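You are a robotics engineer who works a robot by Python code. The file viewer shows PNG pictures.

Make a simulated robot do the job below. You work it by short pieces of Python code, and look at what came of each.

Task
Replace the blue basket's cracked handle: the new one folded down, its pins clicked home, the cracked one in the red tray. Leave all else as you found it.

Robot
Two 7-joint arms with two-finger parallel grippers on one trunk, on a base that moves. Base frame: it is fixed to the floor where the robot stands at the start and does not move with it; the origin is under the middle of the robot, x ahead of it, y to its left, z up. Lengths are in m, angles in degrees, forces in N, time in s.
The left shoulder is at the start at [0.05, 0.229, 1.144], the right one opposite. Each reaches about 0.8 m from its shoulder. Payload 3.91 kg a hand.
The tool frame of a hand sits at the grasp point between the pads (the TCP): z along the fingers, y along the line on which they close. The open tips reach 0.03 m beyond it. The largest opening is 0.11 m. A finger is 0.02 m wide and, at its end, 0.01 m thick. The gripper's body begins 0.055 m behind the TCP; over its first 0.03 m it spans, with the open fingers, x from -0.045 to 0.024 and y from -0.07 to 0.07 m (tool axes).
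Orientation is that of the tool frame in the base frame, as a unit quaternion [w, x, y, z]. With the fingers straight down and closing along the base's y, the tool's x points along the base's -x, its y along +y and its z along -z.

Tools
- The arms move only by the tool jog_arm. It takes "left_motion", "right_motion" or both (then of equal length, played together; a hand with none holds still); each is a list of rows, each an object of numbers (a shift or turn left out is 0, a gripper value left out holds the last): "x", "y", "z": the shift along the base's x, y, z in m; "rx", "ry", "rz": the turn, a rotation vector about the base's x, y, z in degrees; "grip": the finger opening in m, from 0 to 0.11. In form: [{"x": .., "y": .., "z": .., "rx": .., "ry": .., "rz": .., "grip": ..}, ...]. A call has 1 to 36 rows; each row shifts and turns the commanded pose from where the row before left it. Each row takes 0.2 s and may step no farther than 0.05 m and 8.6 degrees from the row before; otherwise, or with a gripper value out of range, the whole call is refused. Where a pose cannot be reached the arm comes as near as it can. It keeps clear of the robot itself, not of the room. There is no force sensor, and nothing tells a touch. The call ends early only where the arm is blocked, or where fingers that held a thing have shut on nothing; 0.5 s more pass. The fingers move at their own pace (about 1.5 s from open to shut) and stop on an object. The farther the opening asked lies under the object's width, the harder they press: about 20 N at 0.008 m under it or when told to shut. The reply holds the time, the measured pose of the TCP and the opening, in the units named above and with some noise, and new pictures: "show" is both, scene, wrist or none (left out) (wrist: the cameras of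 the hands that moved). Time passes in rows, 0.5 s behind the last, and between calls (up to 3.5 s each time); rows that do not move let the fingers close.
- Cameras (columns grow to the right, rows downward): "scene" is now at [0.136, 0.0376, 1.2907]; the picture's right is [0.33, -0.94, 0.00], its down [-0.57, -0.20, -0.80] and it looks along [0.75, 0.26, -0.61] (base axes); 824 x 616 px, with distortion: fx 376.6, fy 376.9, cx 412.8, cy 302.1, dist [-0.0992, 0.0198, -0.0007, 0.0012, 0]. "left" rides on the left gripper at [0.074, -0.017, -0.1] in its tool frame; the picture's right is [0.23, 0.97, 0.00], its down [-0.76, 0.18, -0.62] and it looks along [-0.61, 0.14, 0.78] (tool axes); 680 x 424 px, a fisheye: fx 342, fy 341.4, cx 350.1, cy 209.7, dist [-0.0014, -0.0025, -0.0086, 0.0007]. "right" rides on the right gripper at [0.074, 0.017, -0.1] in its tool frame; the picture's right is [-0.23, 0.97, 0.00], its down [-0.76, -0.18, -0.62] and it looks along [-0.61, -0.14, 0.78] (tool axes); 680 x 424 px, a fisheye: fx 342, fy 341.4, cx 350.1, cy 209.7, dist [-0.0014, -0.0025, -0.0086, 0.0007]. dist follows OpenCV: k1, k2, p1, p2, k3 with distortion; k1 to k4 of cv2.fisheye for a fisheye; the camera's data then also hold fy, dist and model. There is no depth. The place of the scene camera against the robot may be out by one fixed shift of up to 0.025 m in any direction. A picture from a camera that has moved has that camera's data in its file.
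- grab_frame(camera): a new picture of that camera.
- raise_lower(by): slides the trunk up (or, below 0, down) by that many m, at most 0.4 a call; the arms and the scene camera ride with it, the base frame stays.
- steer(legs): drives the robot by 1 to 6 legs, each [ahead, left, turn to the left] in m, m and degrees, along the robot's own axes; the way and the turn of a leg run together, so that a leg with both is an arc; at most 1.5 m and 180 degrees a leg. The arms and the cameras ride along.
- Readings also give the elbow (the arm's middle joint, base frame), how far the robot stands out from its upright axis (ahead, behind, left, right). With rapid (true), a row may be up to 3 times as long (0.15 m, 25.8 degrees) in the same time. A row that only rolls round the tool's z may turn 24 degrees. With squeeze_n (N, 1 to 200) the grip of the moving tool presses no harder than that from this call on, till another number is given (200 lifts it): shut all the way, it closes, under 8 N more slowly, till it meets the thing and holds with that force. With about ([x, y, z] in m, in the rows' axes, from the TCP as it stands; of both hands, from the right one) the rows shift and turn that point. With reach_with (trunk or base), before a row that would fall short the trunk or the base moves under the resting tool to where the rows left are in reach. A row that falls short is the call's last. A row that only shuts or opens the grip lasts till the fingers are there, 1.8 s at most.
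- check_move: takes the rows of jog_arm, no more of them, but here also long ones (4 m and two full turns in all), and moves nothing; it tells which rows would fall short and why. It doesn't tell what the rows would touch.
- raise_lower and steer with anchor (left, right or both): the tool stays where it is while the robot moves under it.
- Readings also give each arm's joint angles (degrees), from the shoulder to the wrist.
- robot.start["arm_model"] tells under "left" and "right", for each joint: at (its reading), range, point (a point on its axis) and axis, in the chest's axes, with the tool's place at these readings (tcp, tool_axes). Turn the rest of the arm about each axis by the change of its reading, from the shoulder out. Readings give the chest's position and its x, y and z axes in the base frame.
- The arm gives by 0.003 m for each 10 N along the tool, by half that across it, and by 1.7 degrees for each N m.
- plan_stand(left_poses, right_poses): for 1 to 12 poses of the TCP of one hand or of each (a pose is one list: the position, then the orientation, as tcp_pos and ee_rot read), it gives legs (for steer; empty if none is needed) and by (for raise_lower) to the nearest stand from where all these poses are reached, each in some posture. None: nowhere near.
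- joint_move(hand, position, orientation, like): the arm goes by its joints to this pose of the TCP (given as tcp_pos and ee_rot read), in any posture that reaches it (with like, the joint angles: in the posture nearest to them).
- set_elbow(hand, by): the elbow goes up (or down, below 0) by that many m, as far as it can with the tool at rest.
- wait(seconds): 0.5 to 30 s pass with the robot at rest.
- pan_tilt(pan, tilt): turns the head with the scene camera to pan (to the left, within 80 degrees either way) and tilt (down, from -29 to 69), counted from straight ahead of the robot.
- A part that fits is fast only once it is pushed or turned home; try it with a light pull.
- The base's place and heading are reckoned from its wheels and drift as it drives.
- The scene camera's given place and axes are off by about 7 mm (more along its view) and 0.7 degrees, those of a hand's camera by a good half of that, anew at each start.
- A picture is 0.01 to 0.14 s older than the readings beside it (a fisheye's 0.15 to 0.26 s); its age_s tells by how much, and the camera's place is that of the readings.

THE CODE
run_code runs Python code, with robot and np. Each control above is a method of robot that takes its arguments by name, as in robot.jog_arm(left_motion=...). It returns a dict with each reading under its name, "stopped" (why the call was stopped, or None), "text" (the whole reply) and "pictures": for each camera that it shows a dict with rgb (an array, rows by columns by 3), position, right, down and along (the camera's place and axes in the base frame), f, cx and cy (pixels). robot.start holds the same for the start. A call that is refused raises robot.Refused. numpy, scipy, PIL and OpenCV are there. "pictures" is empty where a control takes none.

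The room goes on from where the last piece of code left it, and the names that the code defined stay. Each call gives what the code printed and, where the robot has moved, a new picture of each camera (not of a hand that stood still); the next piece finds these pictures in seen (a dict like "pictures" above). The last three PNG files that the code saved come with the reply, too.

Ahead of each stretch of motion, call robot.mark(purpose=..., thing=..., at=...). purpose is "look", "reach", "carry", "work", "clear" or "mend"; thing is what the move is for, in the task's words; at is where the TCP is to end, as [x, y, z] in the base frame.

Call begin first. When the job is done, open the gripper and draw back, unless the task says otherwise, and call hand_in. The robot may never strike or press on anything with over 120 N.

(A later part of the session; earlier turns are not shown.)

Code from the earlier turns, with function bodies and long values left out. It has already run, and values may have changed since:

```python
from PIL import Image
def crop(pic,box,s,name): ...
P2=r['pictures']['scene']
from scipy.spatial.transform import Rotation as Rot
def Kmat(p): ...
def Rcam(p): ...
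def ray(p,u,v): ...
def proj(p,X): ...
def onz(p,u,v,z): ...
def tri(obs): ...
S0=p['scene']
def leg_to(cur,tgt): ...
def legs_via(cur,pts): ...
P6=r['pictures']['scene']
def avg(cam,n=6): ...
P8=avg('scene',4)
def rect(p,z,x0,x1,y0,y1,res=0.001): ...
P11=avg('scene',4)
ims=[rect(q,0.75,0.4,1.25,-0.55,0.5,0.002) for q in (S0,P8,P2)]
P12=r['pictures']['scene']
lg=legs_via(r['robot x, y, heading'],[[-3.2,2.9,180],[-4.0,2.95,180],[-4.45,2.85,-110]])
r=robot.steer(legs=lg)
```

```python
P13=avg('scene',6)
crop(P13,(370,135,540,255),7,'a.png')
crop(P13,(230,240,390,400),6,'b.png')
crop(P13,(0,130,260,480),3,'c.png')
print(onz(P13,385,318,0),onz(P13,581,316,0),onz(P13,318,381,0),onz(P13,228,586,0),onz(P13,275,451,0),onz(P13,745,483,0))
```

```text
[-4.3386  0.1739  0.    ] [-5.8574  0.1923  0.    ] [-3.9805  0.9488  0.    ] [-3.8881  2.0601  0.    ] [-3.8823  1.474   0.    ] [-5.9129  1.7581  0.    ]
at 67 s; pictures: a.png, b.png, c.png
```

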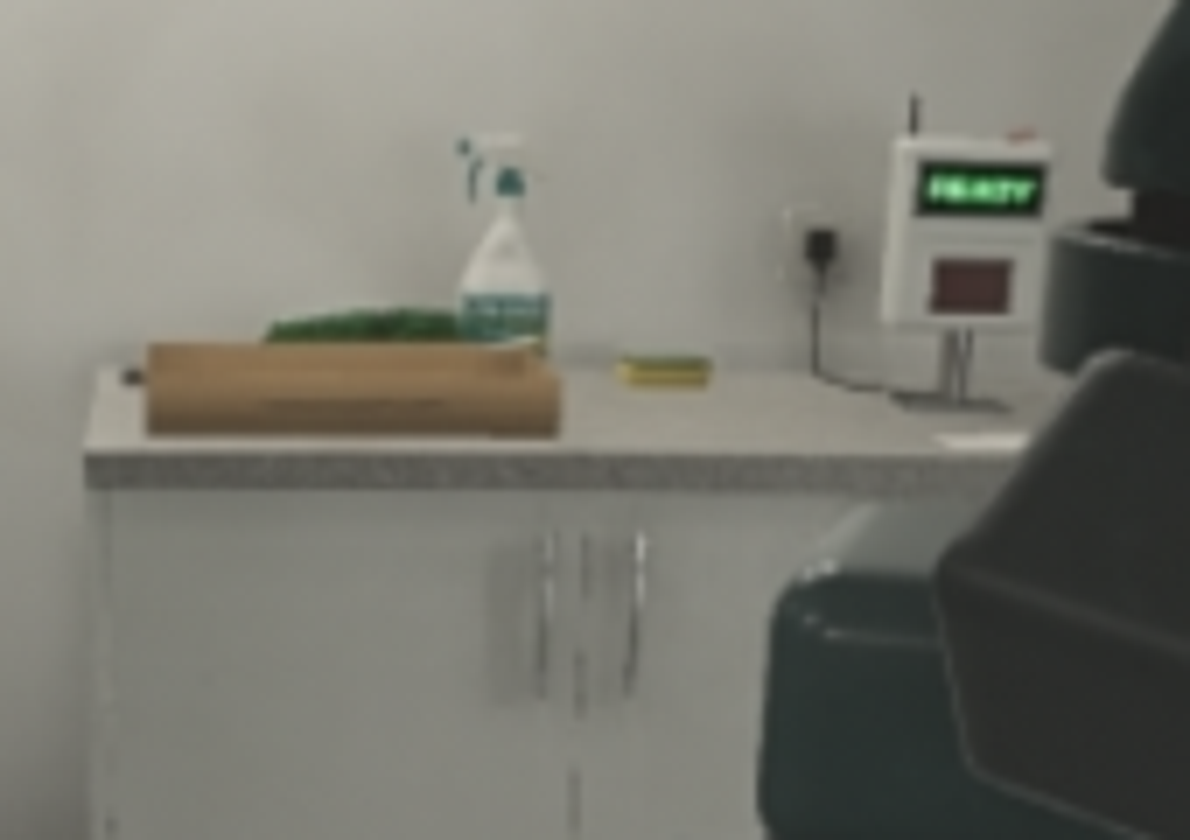

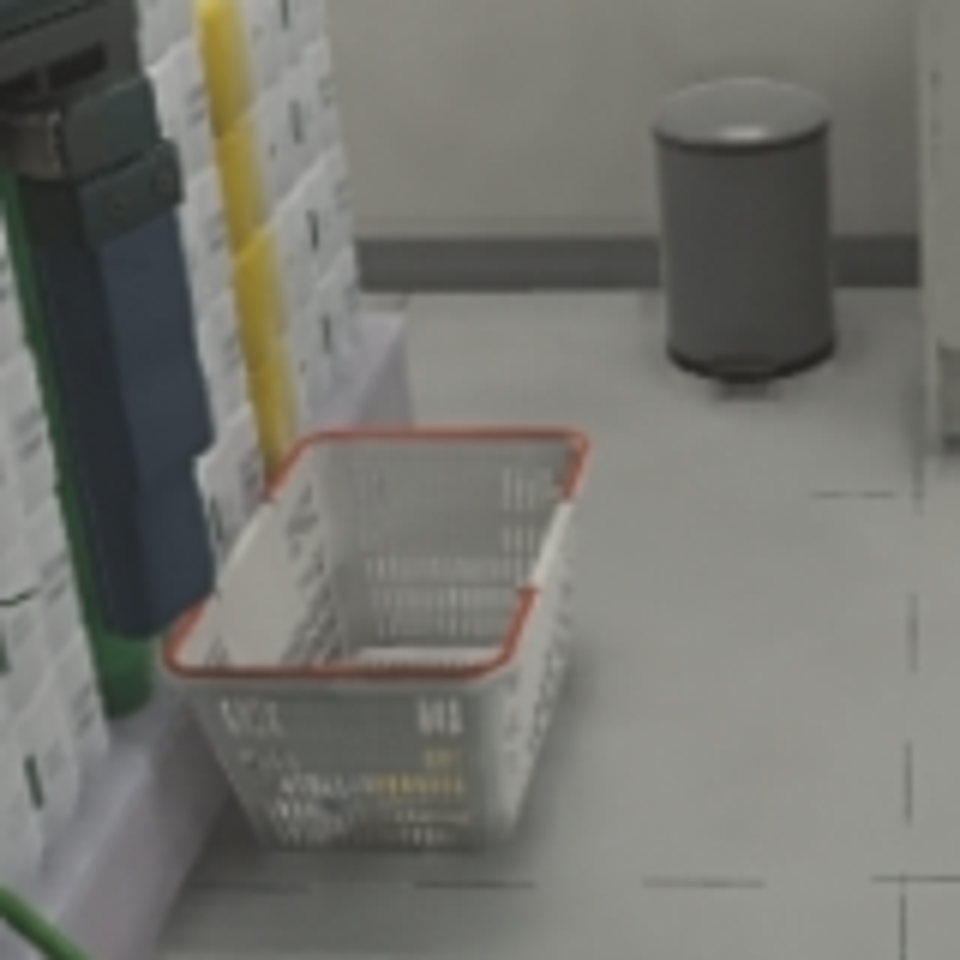

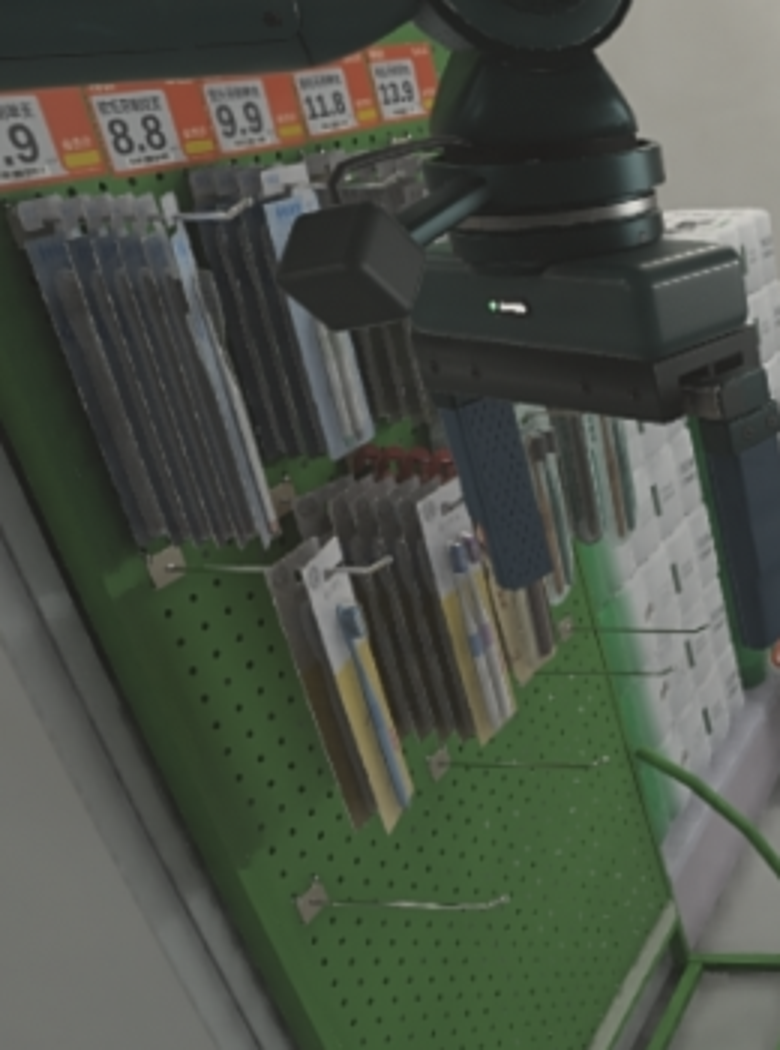

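```python
robot.mark(purpose="look", thing="new handle", at=[-4.35,1.0,1.15])
r=robot.pan_tilt(pan=5,tilt=25)
lg=legs_via(r['robot x, y, heading'],[[-4.68,1.42,-105]])
print(lg)
r=robot.steer(legs=lg)
print(r['stopped'],r['robot x, y, heading'])
P14=r['pictures']['scene']
```

```text
[[1.4409801027840505, 0.23161105490923445, 5.800000000000011]]
None [-4.6935, 1.4146, -106.2]
at 76 s; pictures: scene, right, left
```

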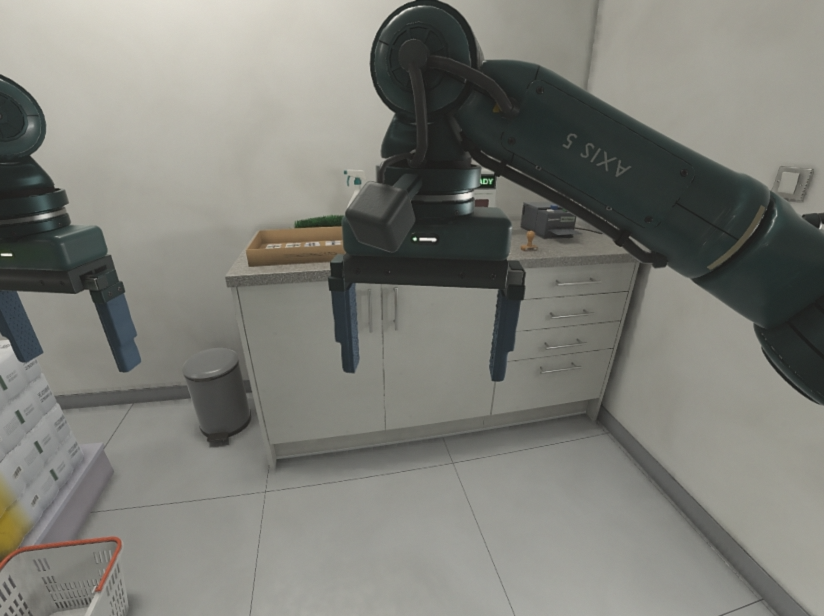

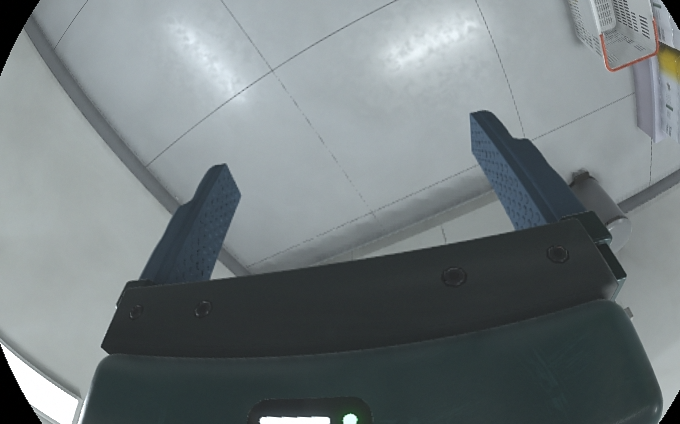

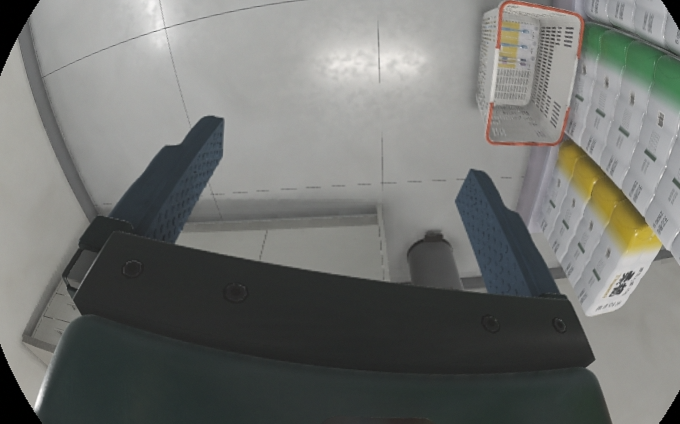

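```python
P14=avg('scene',4)
crop(P14,(215,160,375,300),7,'a.png')
crop(P14,(470,160,680,300),6,'b.png')
crop(seen['left'],(460,0,620,160),6,'c.png')
```

```text
at 76 s; pictures: a.png, b.png, c.png
```

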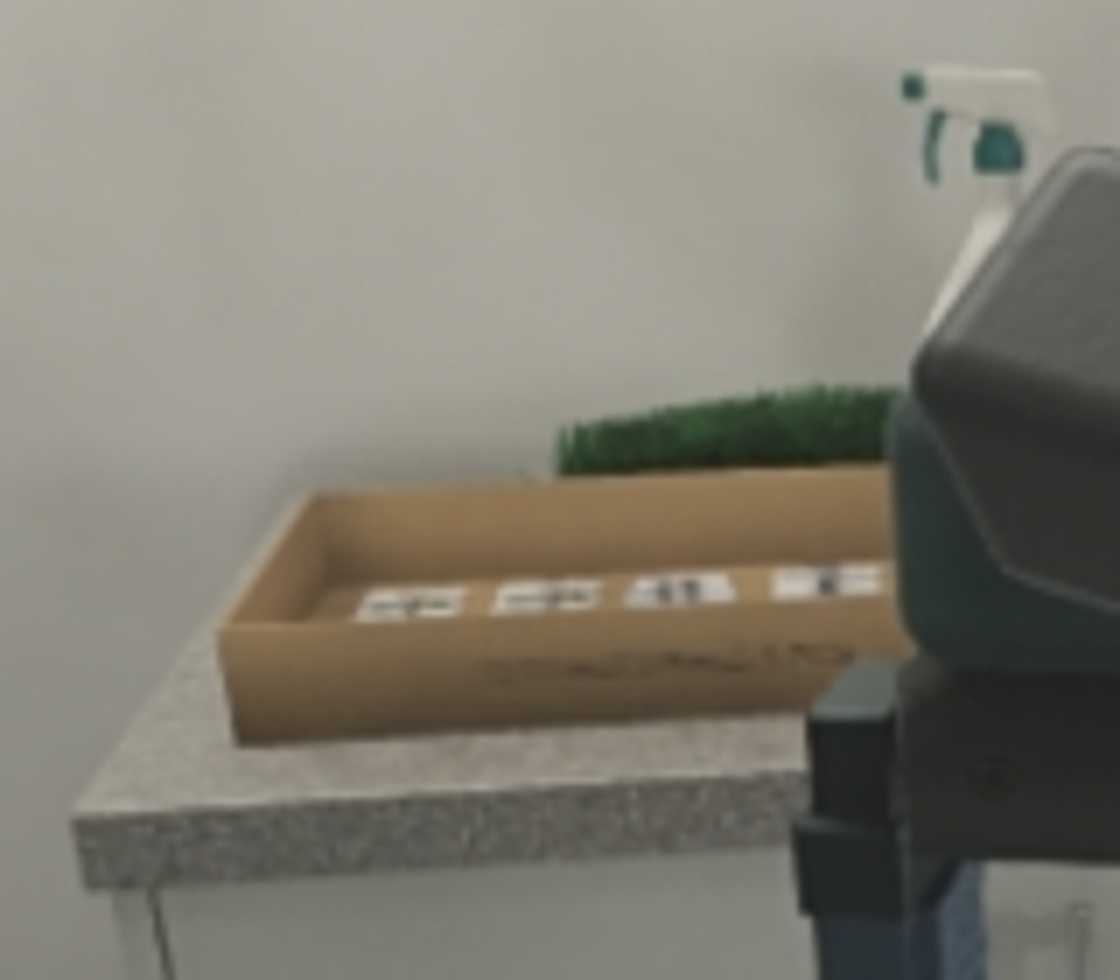

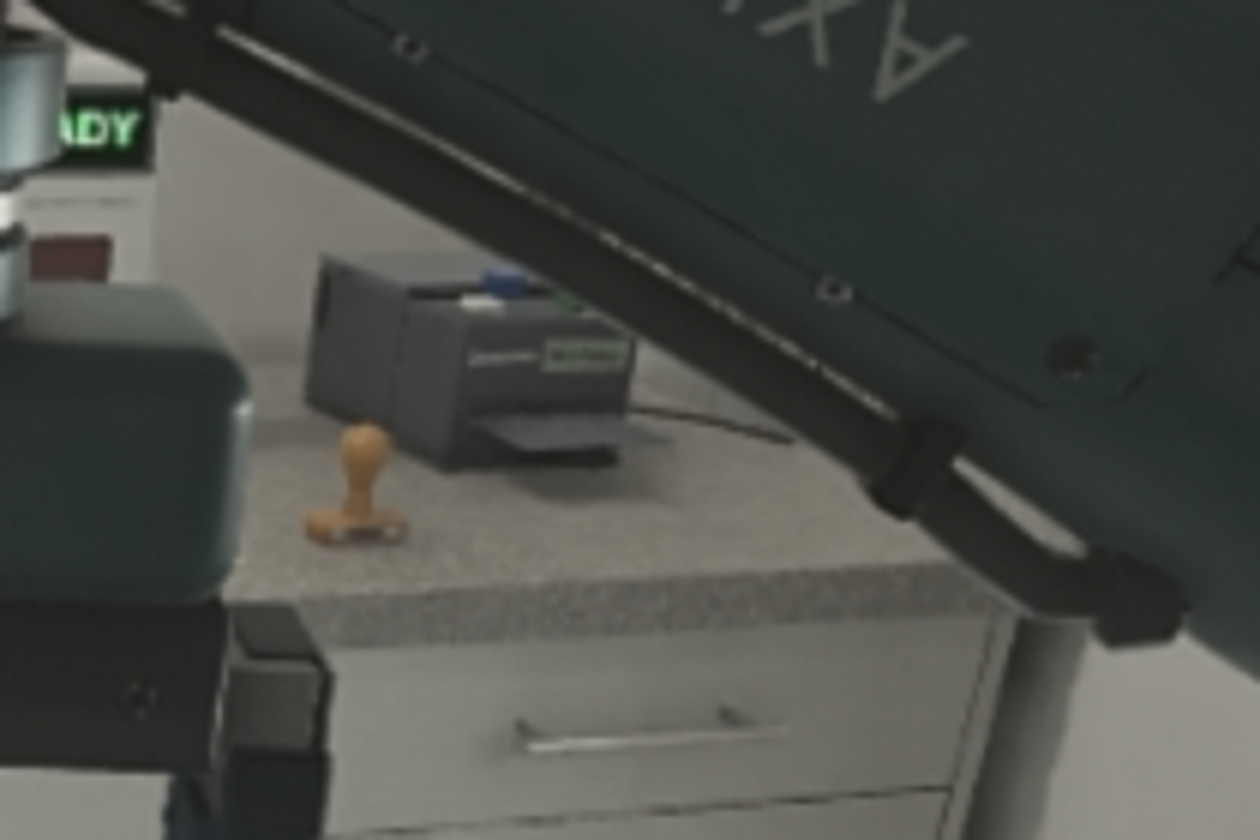

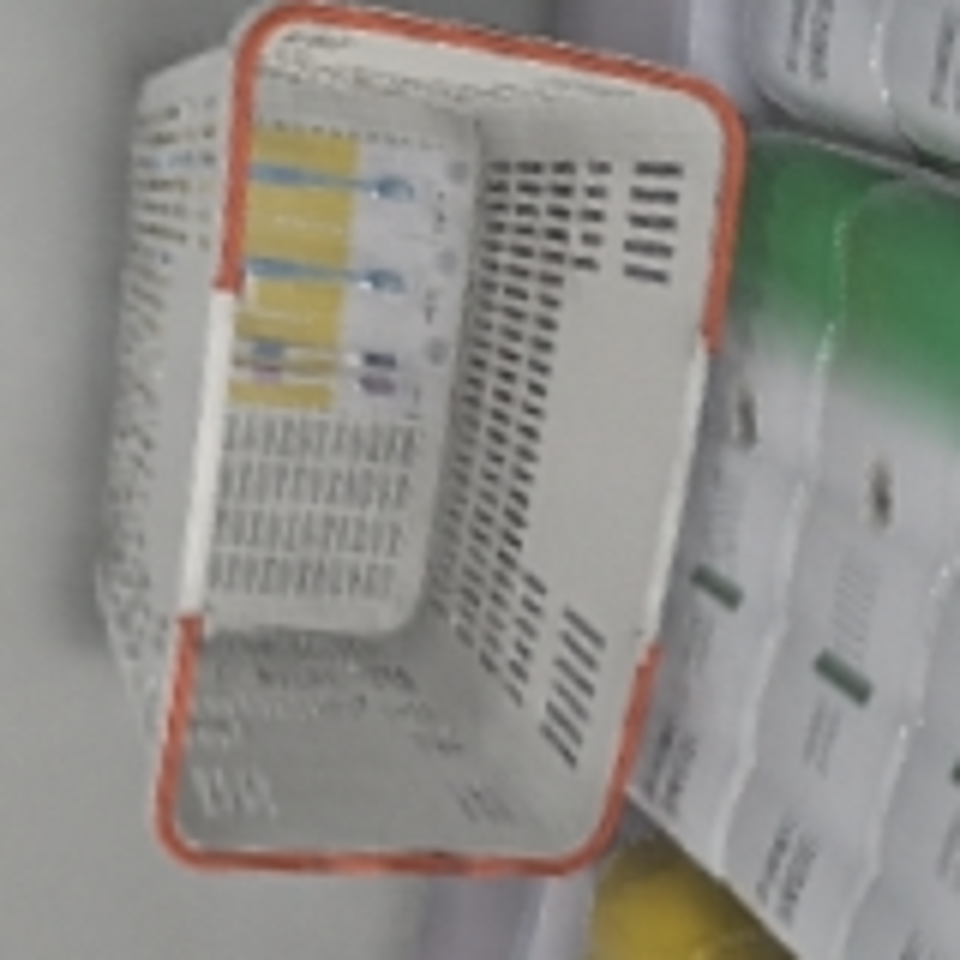

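```python
robot.mark(purpose="look", thing="new handle", at=[-4.3,3.35,1.15])
r=robot.pan_tilt(pan=19,tilt=20)
lg=legs_via(r['robot x, y, heading'],[[-4.85,1.8,130],[-4.45,2.8,20]])
print(lg)
r=robot.steer(legs=lg)
print(r['stopped'],r['robot x, y, heading'])
P15=r['pictures']['scene']
```

```text
[[0.09016921266891277, -0.5016259224118609, -123.80000000000001], [1.2532491570725734, -0.14947218298748247, -110.0]]
None [-4.3858, 2.7874, 15.0]
at 89 s; pictures: scene, right, left
```

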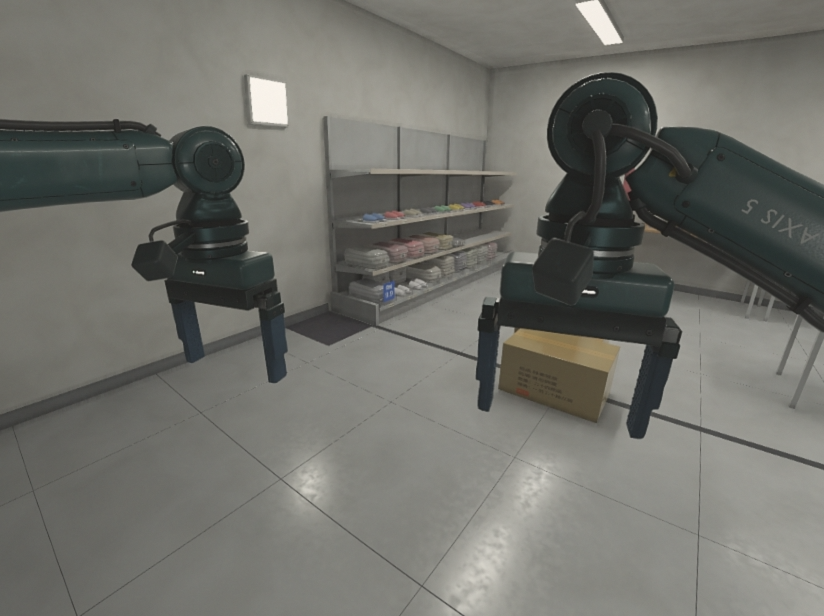

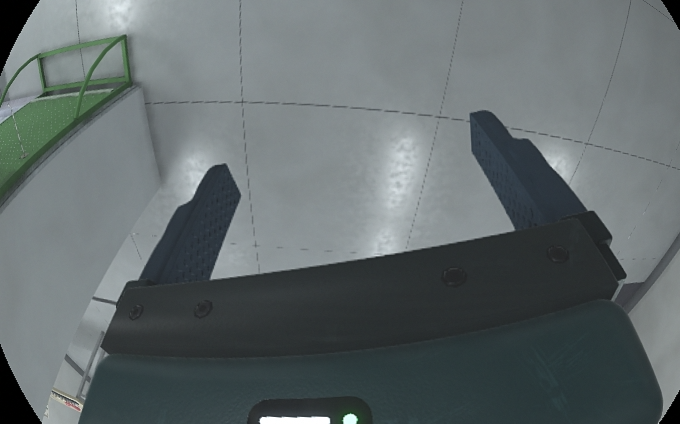

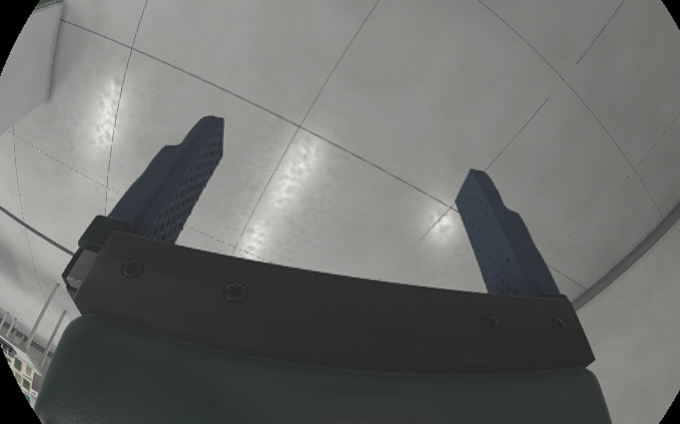

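```python
print(onz(seen['right'],137,84,0),onz(seen['right'],161,178,0),onz(P15,596,420,0),onz(P15,792,406,0))
crop(P15,(310,140,530,340),5,'a.png')
robot.mark(purpose="look", thing="new handle", at=[-1.85,2.55,1.15])
lg=legs_via(r['robot x, y, heading'],[[-3.1,2.85,0],[-2.4,2.6,-55]])
print(lg)
r=robot.steer(legs=lg)
print(r['stopped'],r['robot x, y, heading'])
P16=r['pictures']['scene']
```

```text
[-3.7065  2.0028  0.    ] [-3.2154  2.0046  0.    ] [-2.2742  2.9784  0.    ] [-1.4872  1.9319  0.    ]
[[1.2866419728041696, -0.10606878020898396, -15.0], [0.7653950485861146, 0.10547457296908555, -55.0]]
None [-2.3969, 2.6154, -55.7]
at 99 s; pictures: scene, right, left, a.png
```

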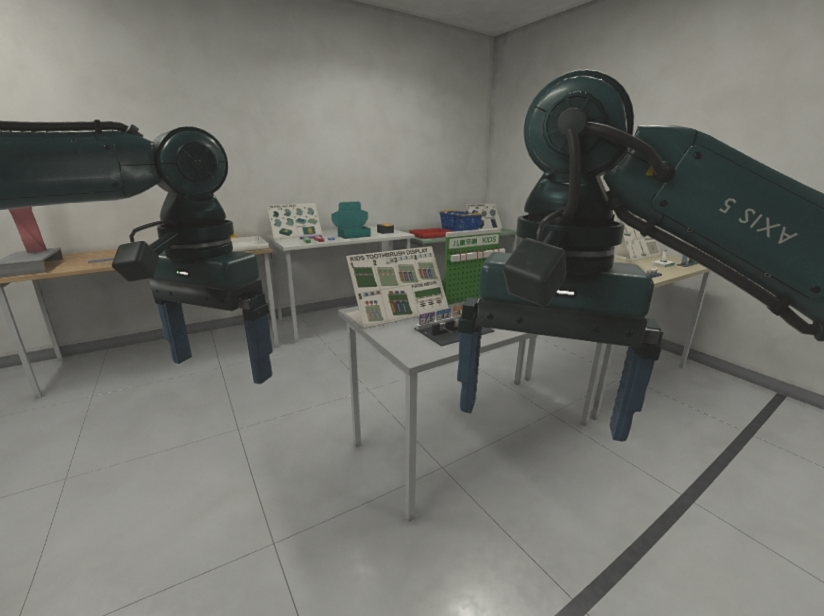

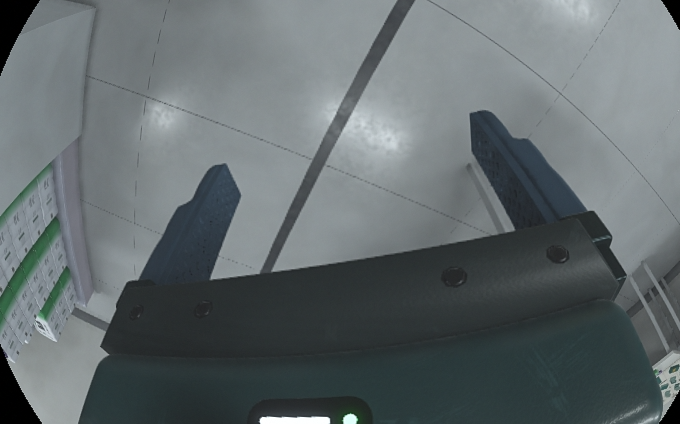

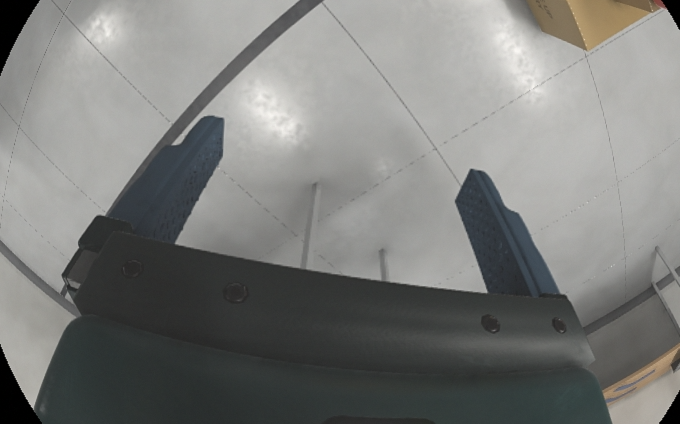

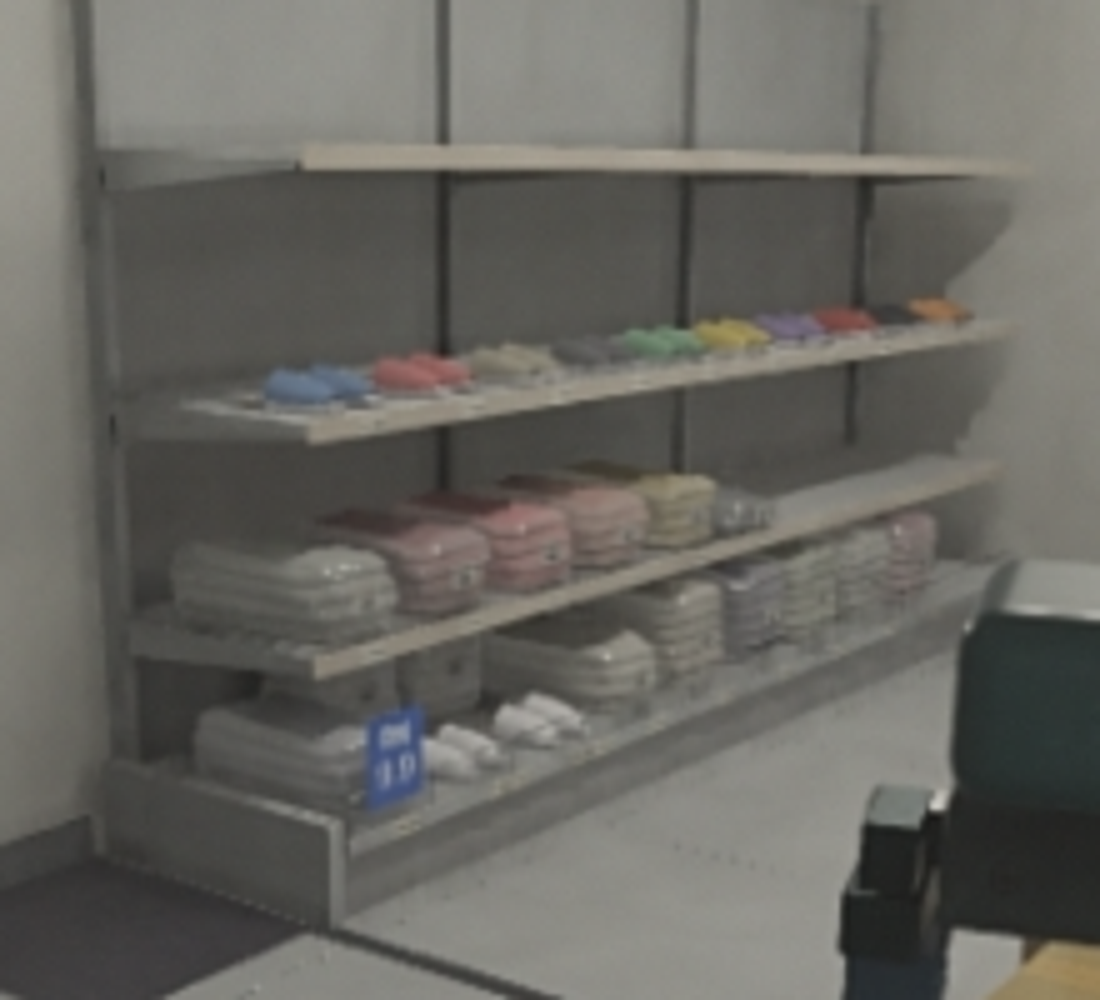

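```python
P16=avg('scene',4)
for n,(q,u,v) in dict(g1=(P16,409,520),g2=(P16,357,445),white=(P16,297,341),wood=(P16,39,395),boxL=(seen['left'],543,31),wall=(P16,783,395),wall2=(P16,690,360),strip=(P16,570,613),pil=(seen['right'],94,9),pil2=(seen['right'],82,133)).items(): print(n,onz(q,u,v,0))
print(onz(P6,439,594,0),onz(P6,68,426,0))
crop(P16,(255,185,525,380),4.5,'a.png')
crop(P16,(600,210,730,300),7,'b.png')
```

```text
g1 [-1.4082  1.8824  0.    ]
g2 [-0.893   1.8325  0.    ]
white [0.4624 1.6358 0.    ]
wood [0.6766 3.3484 0.    ]
boxL [-1.343   2.9936  0.    ]
wall [-2.2086 -0.5296 -0.    ]
wall2 [-1.6281 -0.571   0.    ]
strip [-2.0171  1.6852  0.    ]
pil [-3.206   2.0235  0.    ]
pil2 [-3.2571  1.3816  0.    ]
[0.5293 2.0406 0.    ] [0.566 3.756 0.   ]
at 99 s; pictures: a.png, b.png
```

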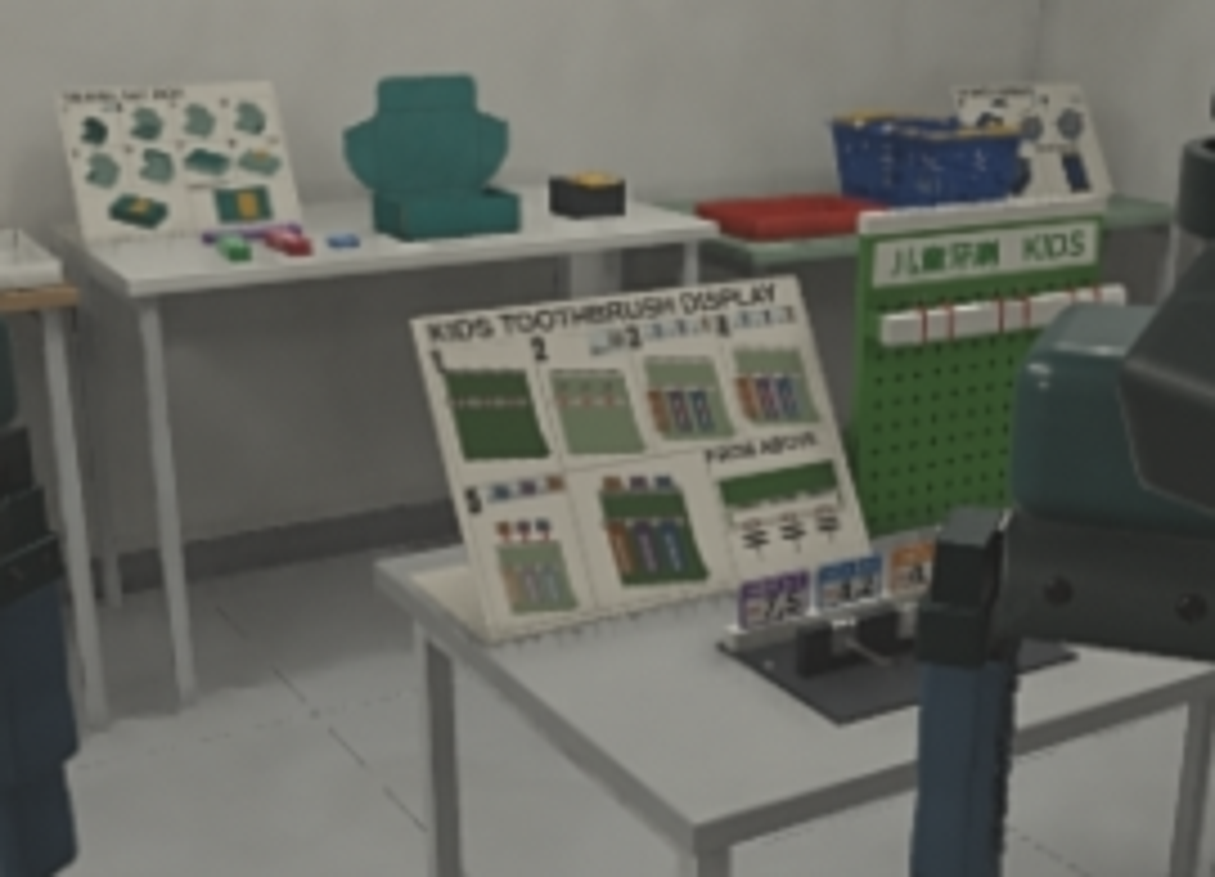

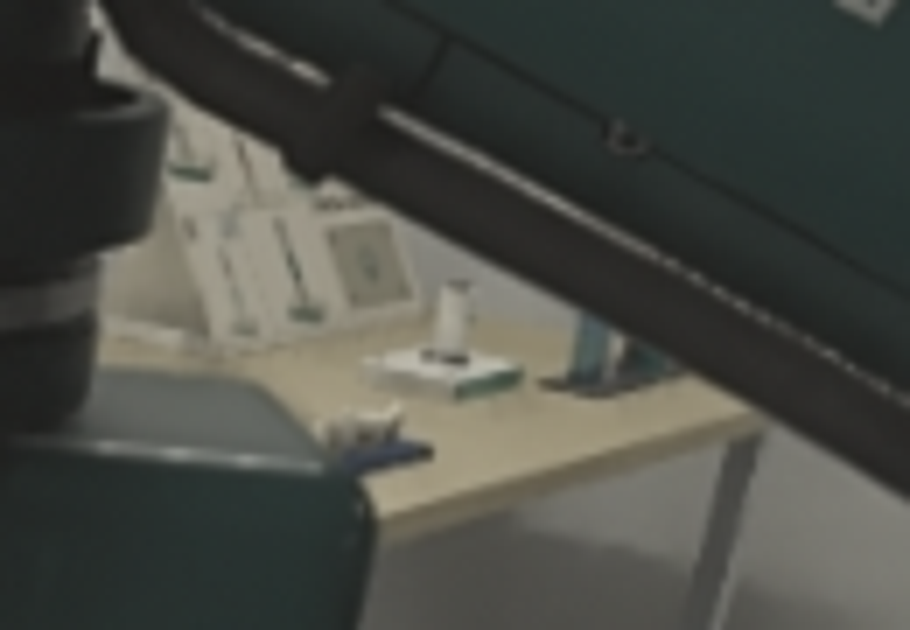

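```python
def o2n(x,y,h,a=-5.0,o=(-1.32,2.11),n=(-1.385,1.87)):
    c,s=np.cos(np.radians(a)),np.sin(np.radians(a));d=np.array([x-o[0],y-o[1]])
    return [n[0]+c*d[0]-s*d[1],n[1]+s*d[0]+c*d[1],h+a]
robot.mark(purpose="look", thing="new handle", at=[0.1,2.55,1.15])
lg=legs_via(r['robot x, y, heading'],[o2n(-1.95,2.61,0),o2n(-0.5,2.61,0)])
print(lg)
r=robot.steer(legs=lg)
print(r['stopped'],r['robot x, y, heading'])
P17=r['pictures']['scene']
```

```text
[[0.4820234343898432, 0.05184433117041593, 50.69999999999999], [1.4500000000000004, 1.3877787807814457e-16, 0.0]]
None [-0.508, 2.3214, -4.0]
at 109 s; pictures: scene, right, left
```

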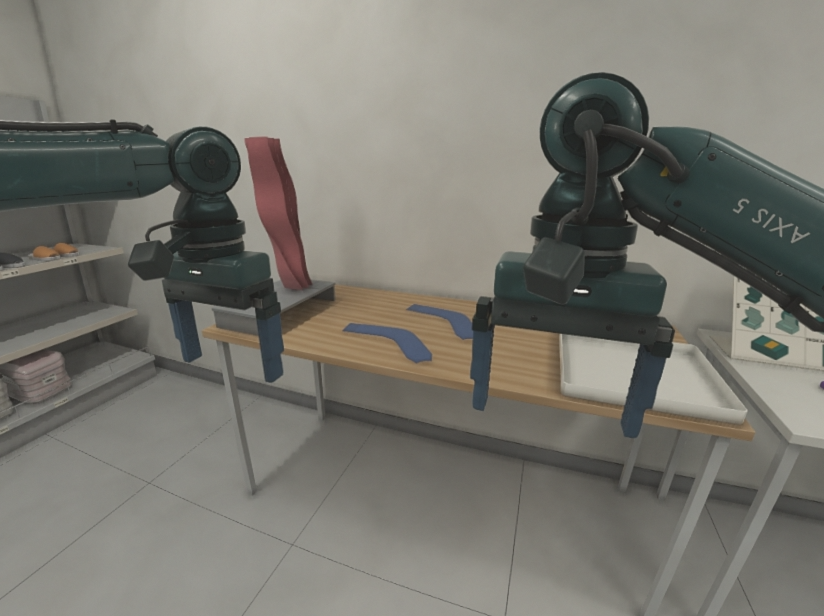

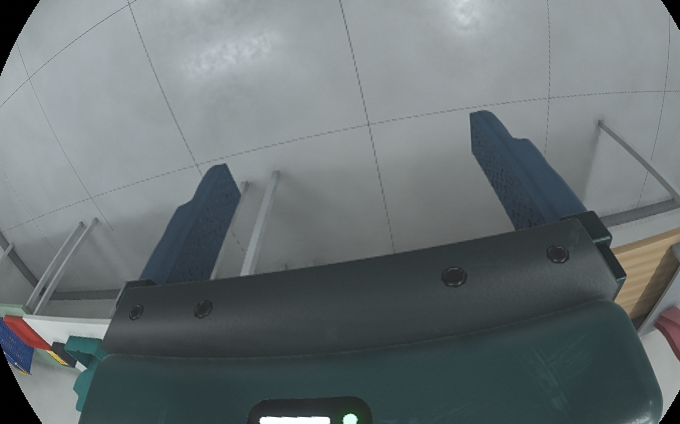

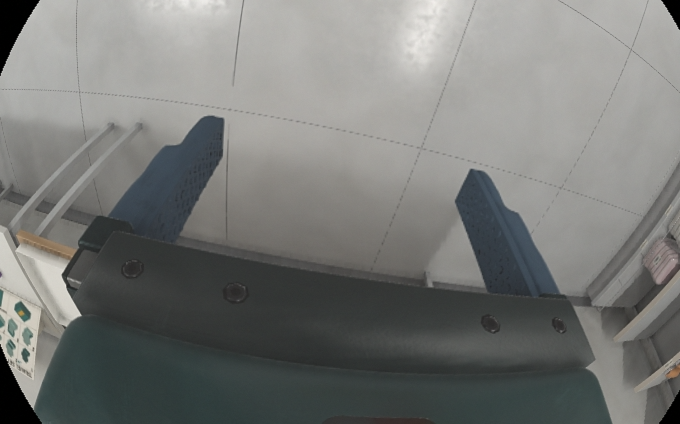

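```python
print(onz(seen['right'],245,183,0),onz(seen['right'],96,219,0),onz(seen['right'],82,223,0),onz(seen['right'],601,122,0),onz(P17,252,492,0),onz(seen['left'],111,124,0))
print(o2n(.53,2.04,0),o2n(.547,.963,0),o2n(.539,.795,0))
robot.mark(purpose="look", thing="new handle", at=[0.0,0.35,1.15])
r=robot.pan_tilt(pan=30,tilt=28)
lg=legs_via(r['robot x, y, heading'],[o2n(-0.1,2.35,-90),o2n(-0.1,1.15,-90)])
print(lg)
r=robot.steer(legs=lg)
print(r['stopped'],r['robot x, y, heading'])
P18=r['pictures']['scene']
```

```text
[ 0.5126  1.6057 -0.    ] [0.4248 0.5236 0.    ] [0.413  0.3618 0.    ] [0.6405 3.3342 0.    ] [0.6144 3.3503 0.    ] [0.5166 1.6031 0.    ]
[np.float64(0.4518592894773933), np.float64(1.6390282470504103), -5.0] [np.float64(0.37492786440572495), np.float64(0.5646449095788904), -5.0] [np.float64(0.35231614203938455), np.float64(0.39798144624145837), -5.0]
[[0.529330151271818, 0.07366778414223452, -91.0], [1.2, 6.938893903907228e-17, 0.0]]
None [-0.2895, 0.7912, -96.9]
at 120 s; pictures: scene, right, left
```

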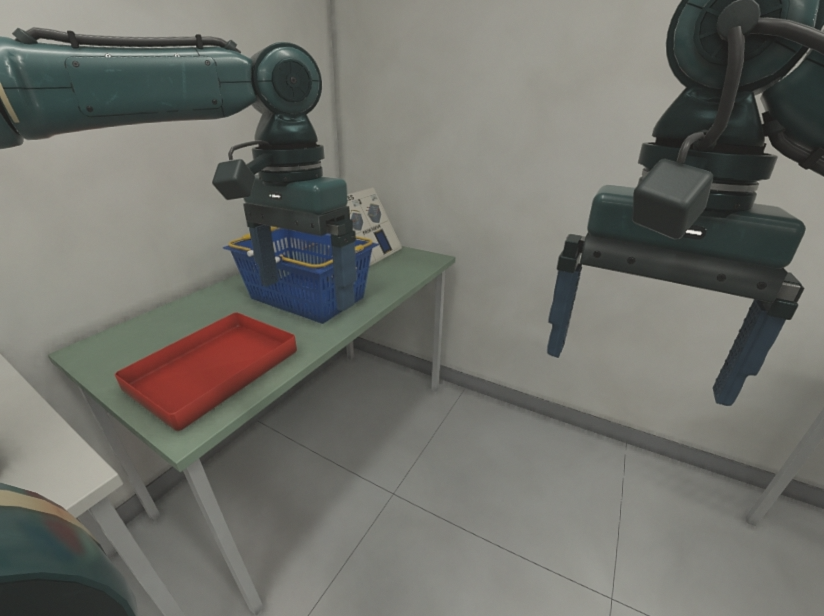

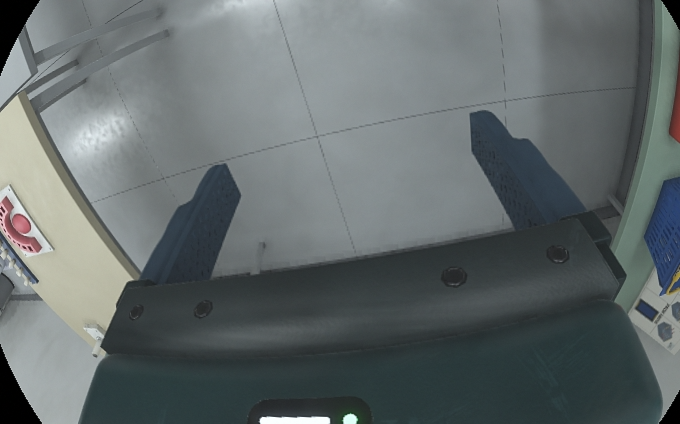

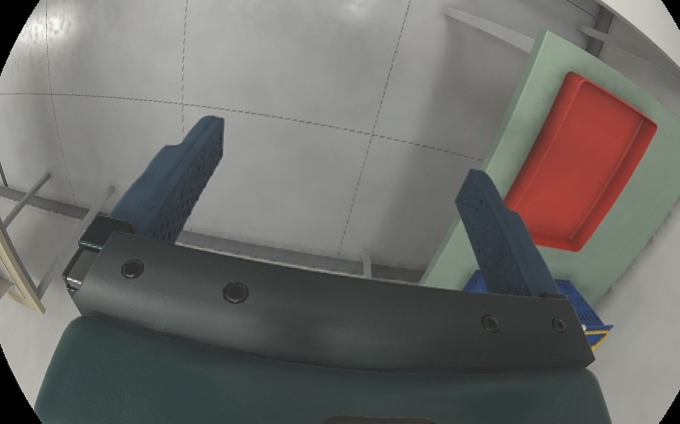

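```python
A=np.array([onz(P18,181,461,.75),onz(P18,455,258,.75),onz(P18,49,355,.75),onz(P18,322,323,.75)])[:,:2]
B=np.array([onz(S0,143,331,.75),onz(S0,799,541,.75),onz(S0,300,219,.75),onz(S0,366,362,.75)])[:,:2]
print(A,B,onz(seen['left'],547,31,.75))
def fit2(B,A):
    b=B-B.mean(0);a=A-A.mean(0)
    ang=np.degrees(np.arctan2((b[:,0]*a[:,1]-b[:,1]*a[:,0]).sum(),(a*b).sum()))
    return dict(a=ang,o=B.mean(0),n=A.mean(0))
T=fit2(B,A);print(T,[np.round(np.array(o2n(*b,0,**T)[:2])-a,3) for a,b in zip(A,B)])
lg=legs_via(r['robot x, y, heading'],[o2n(-0.12,0.45,-90,**T),o2n(0.10,0.15,-1.5,**T)])
print(lg)
robot.mark(purpose="reach", thing="blue basket", at=[*map(float,o2n(0.52,0.49,0,**T)[:2]),1.15])
r=robot.pan_tilt(pan=5,tilt=38)
r=robot.steer(legs=lg)
print(r['text'])
P19=r['pictures']['scene']
```

```text
[[ 0.3076  0.415 ]
 [ 0.1442 -0.7375]
 [ 0.9436  0.3428]
 [ 0.3476 -0.0983]] [[ 0.5014  0.8133]
 [ 0.4689 -0.4082]
 [ 1.1189  0.7904]
 [ 0.5921  0.2956]] [0.3007 0.4001 0.75  ]
{'a': np.float64(-6.996472623230127), 'o': array([0.6703, 0.3728]), 'n': array([ 0.4357, -0.0195])} [array([0.014, 0.023]), array([-0.003, -0.033]), array([-0.012, -0.002]), array([0.001, 0.012])]
[[0.6391612202950988, 0.027705852978609443, -0.09647262323011319], [0.4077467638574138, -0.057277220006685475, 88.5]]
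time: 129.0
left_tcp_pos: [0.291, 0.1096, 1.1521]
left_ee_rot: [0.001, 0.067, 0.998, 0.0]
left_gripper_width: 0.11
left_joint angles: [-21.7, 127.9, 33.9, 97.6, 125.4, -91.4, 26.4]
left_elbow: [0.034, 0.2647, 1.322]
right_tcp_pos: [0.2468, -0.2277, 1.1703]
right_ee_rot: [0.0, 0.068, 0.998, 0.0]
right_gripper_width: 0.11
right_joint angles: [104.6, 7.9, -68.1, 81.8, -77.8, 115.2, -100.6]
right_elbow: [0.1416, -0.478, 1.2293]
trunk travel left (down, up): [-0.364, 0.139]
robot x, y, heading: [-0.1656, -0.1821, -7.5]
stands out: [0.461, 0.295, 0.54, 0.32]
chest position: [-0.1672, -0.1786, 1.1451]
chest axes: [[0.9908, -0.1351, 0.0003], [0.1351, 0.9908, 0.0002], [-0.0003, -0.0002, 1.0]]
head pan, tilt: [5.1, 37.9]
cut short: leg 2
at 129 s; pictures: scene, right, left
```

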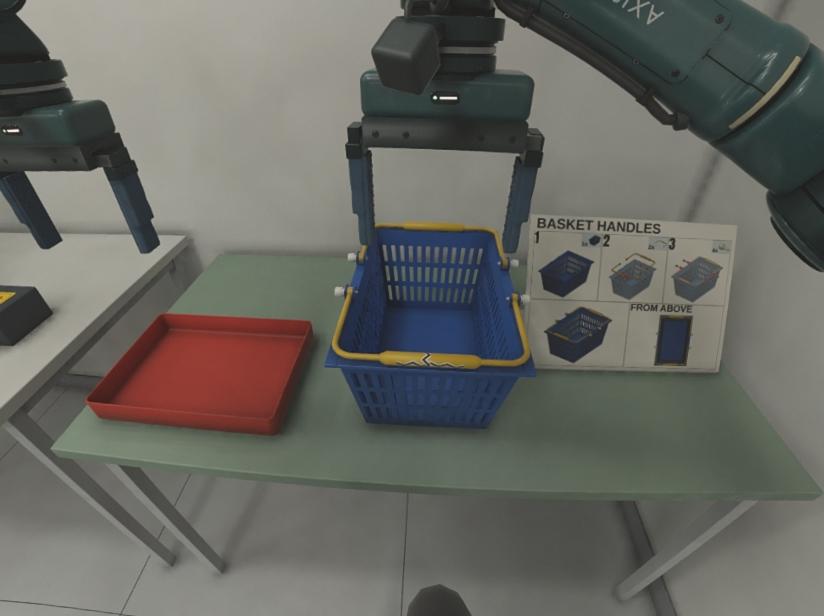

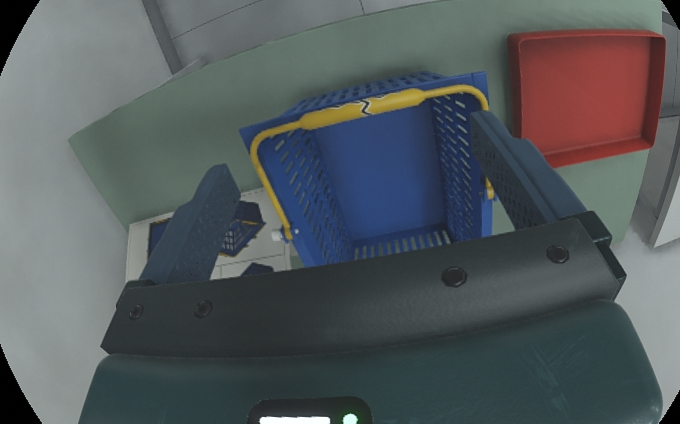

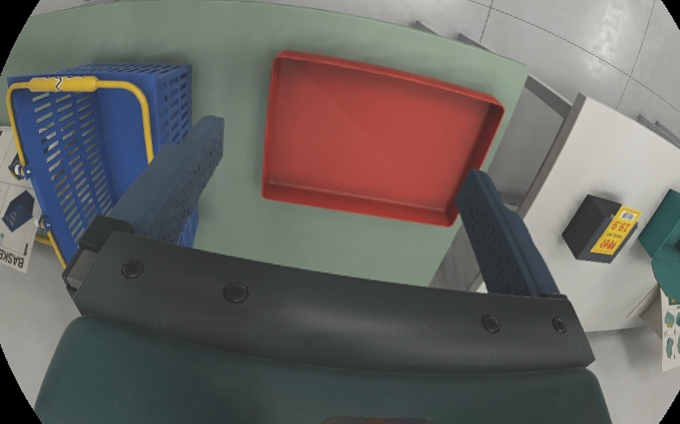

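```python
P19=avg('scene',6);R19=avg('right',4);L19=avg('left',4)
crop(P19,(515,205,750,380),5.5,'a.png')
A=np.array([onz(P19,52,447,.75),onz(P19,822,491,.75),onz(P19,219,253,.75),onz(P19,366,423,.75),onz(P19,486,429,.75)])[:,:2]
B=np.array([onz(S0,143,331,.75),onz(S0,799,541,.75),onz(S0,300,219,.75),onz(S0,366,362,.75),onz(S0,464,390,.75)])[:,:2]
T=fit2(B,A);print(T,[np.round(np.array(o2n(*b,0,**T)[:2])-a,3) for a,b in zip(A,B)])
RT=Rot.from_euler('z',T['a'],degrees=True)
def W(p): return RT.apply(np.array(p,float)-[*T['o'],0])+[*T['n'],0]
def TB(p): return RT.inv().apply(np.array(p,float)-[*T['n'],0])+[*T['o'],0]
def toW(p):
    q=dict(p);q['position']=W(p['position'])
    for k in('right','down','along'):q[k]=RT.apply(p[k])
    return q
S0w=toW(S0)
for a,b in(((531,213),(551,208)),((737,225),(776,248))):
    X,e=tri([(P19,*a),(S0w,*b)]);print(TB(X),e)
print(TB(onz(P19,718,373,.75)),TB(r['chest position']),TB(r['right_tcp_pos']))
def Q(q): return Rot.from_quat([q[1],q[2],q[3],q[0]])
def qq(R): x=R.as_quat(); return [float(x[3]),float(x[0]),float(x[1]),float(x[2])]
def rows(p0,R0_,p1,R1,n=None,grip=None,v=0.04,w=8.0):
    d=np.array(p1)-np.array(p0);rv=np.degrees((R1*R0_.inv()).as_rotvec())
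    n=n or max(1,int(np.ceil(max(np.linalg.norm(d)/v,np.linalg.norm(rv)/w))))
    out=[dict(zip(('x','y','z','rx','ry','rz'),map(float,np.r_[d,rv]/n))) for i in range(n)]
    if grip is not None:
        for o in out:o['grip']=grip
    return out
DOWN=Q([0,0,1,0])
def E(ax,a): return Rot.from_euler(ax,a,degrees=True)
for pos,Rr in (([0.85,-0.08,1.2],RT*E('y',-45)*E('z',-90)*DOWN),([0.82,-0.08,1.2],RT*E('y',-45)*E('z',-110)*DOWN)):
    m=rows(r['right_tcp_pos'],Q(r['right_ee_rot']),W(pos),Rr)
    print(len(m),robot.check_move(right_motion=m)['text'])
```

```text
{'a': np.float64(-4.753093205008587), 'o': array([0.6538, 0.3177]), 'n': array([ 0.4124, -0.1074])} [array([ 0.001, -0.003]), array([-0.002,  0.004]), array([-0.011, -0.007]), array([0.006, 0.003]), array([0.006, 0.003])]
[0.8577 0.0111 1.0054] [0.0002, 0.0002]
[ 0.8465 -0.3789  1.0029] [0.0001, 0.0001]
[ 0.7101 -0.3855  0.75  ] [0.082  0.1987 1.1451] [0.4987 0.1841 1.1703]
12 right hand would fall short: row 12 (row 12: the arm is stretched; short by 0.03 m and 6.0 degrees; the last pose is in reach with the trunk moved by 0.1 m; with reach_with the robot looks for a place from which the rows are in reach)
15 every row is in reach
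at 129 s; pictures: scene, a.png
```

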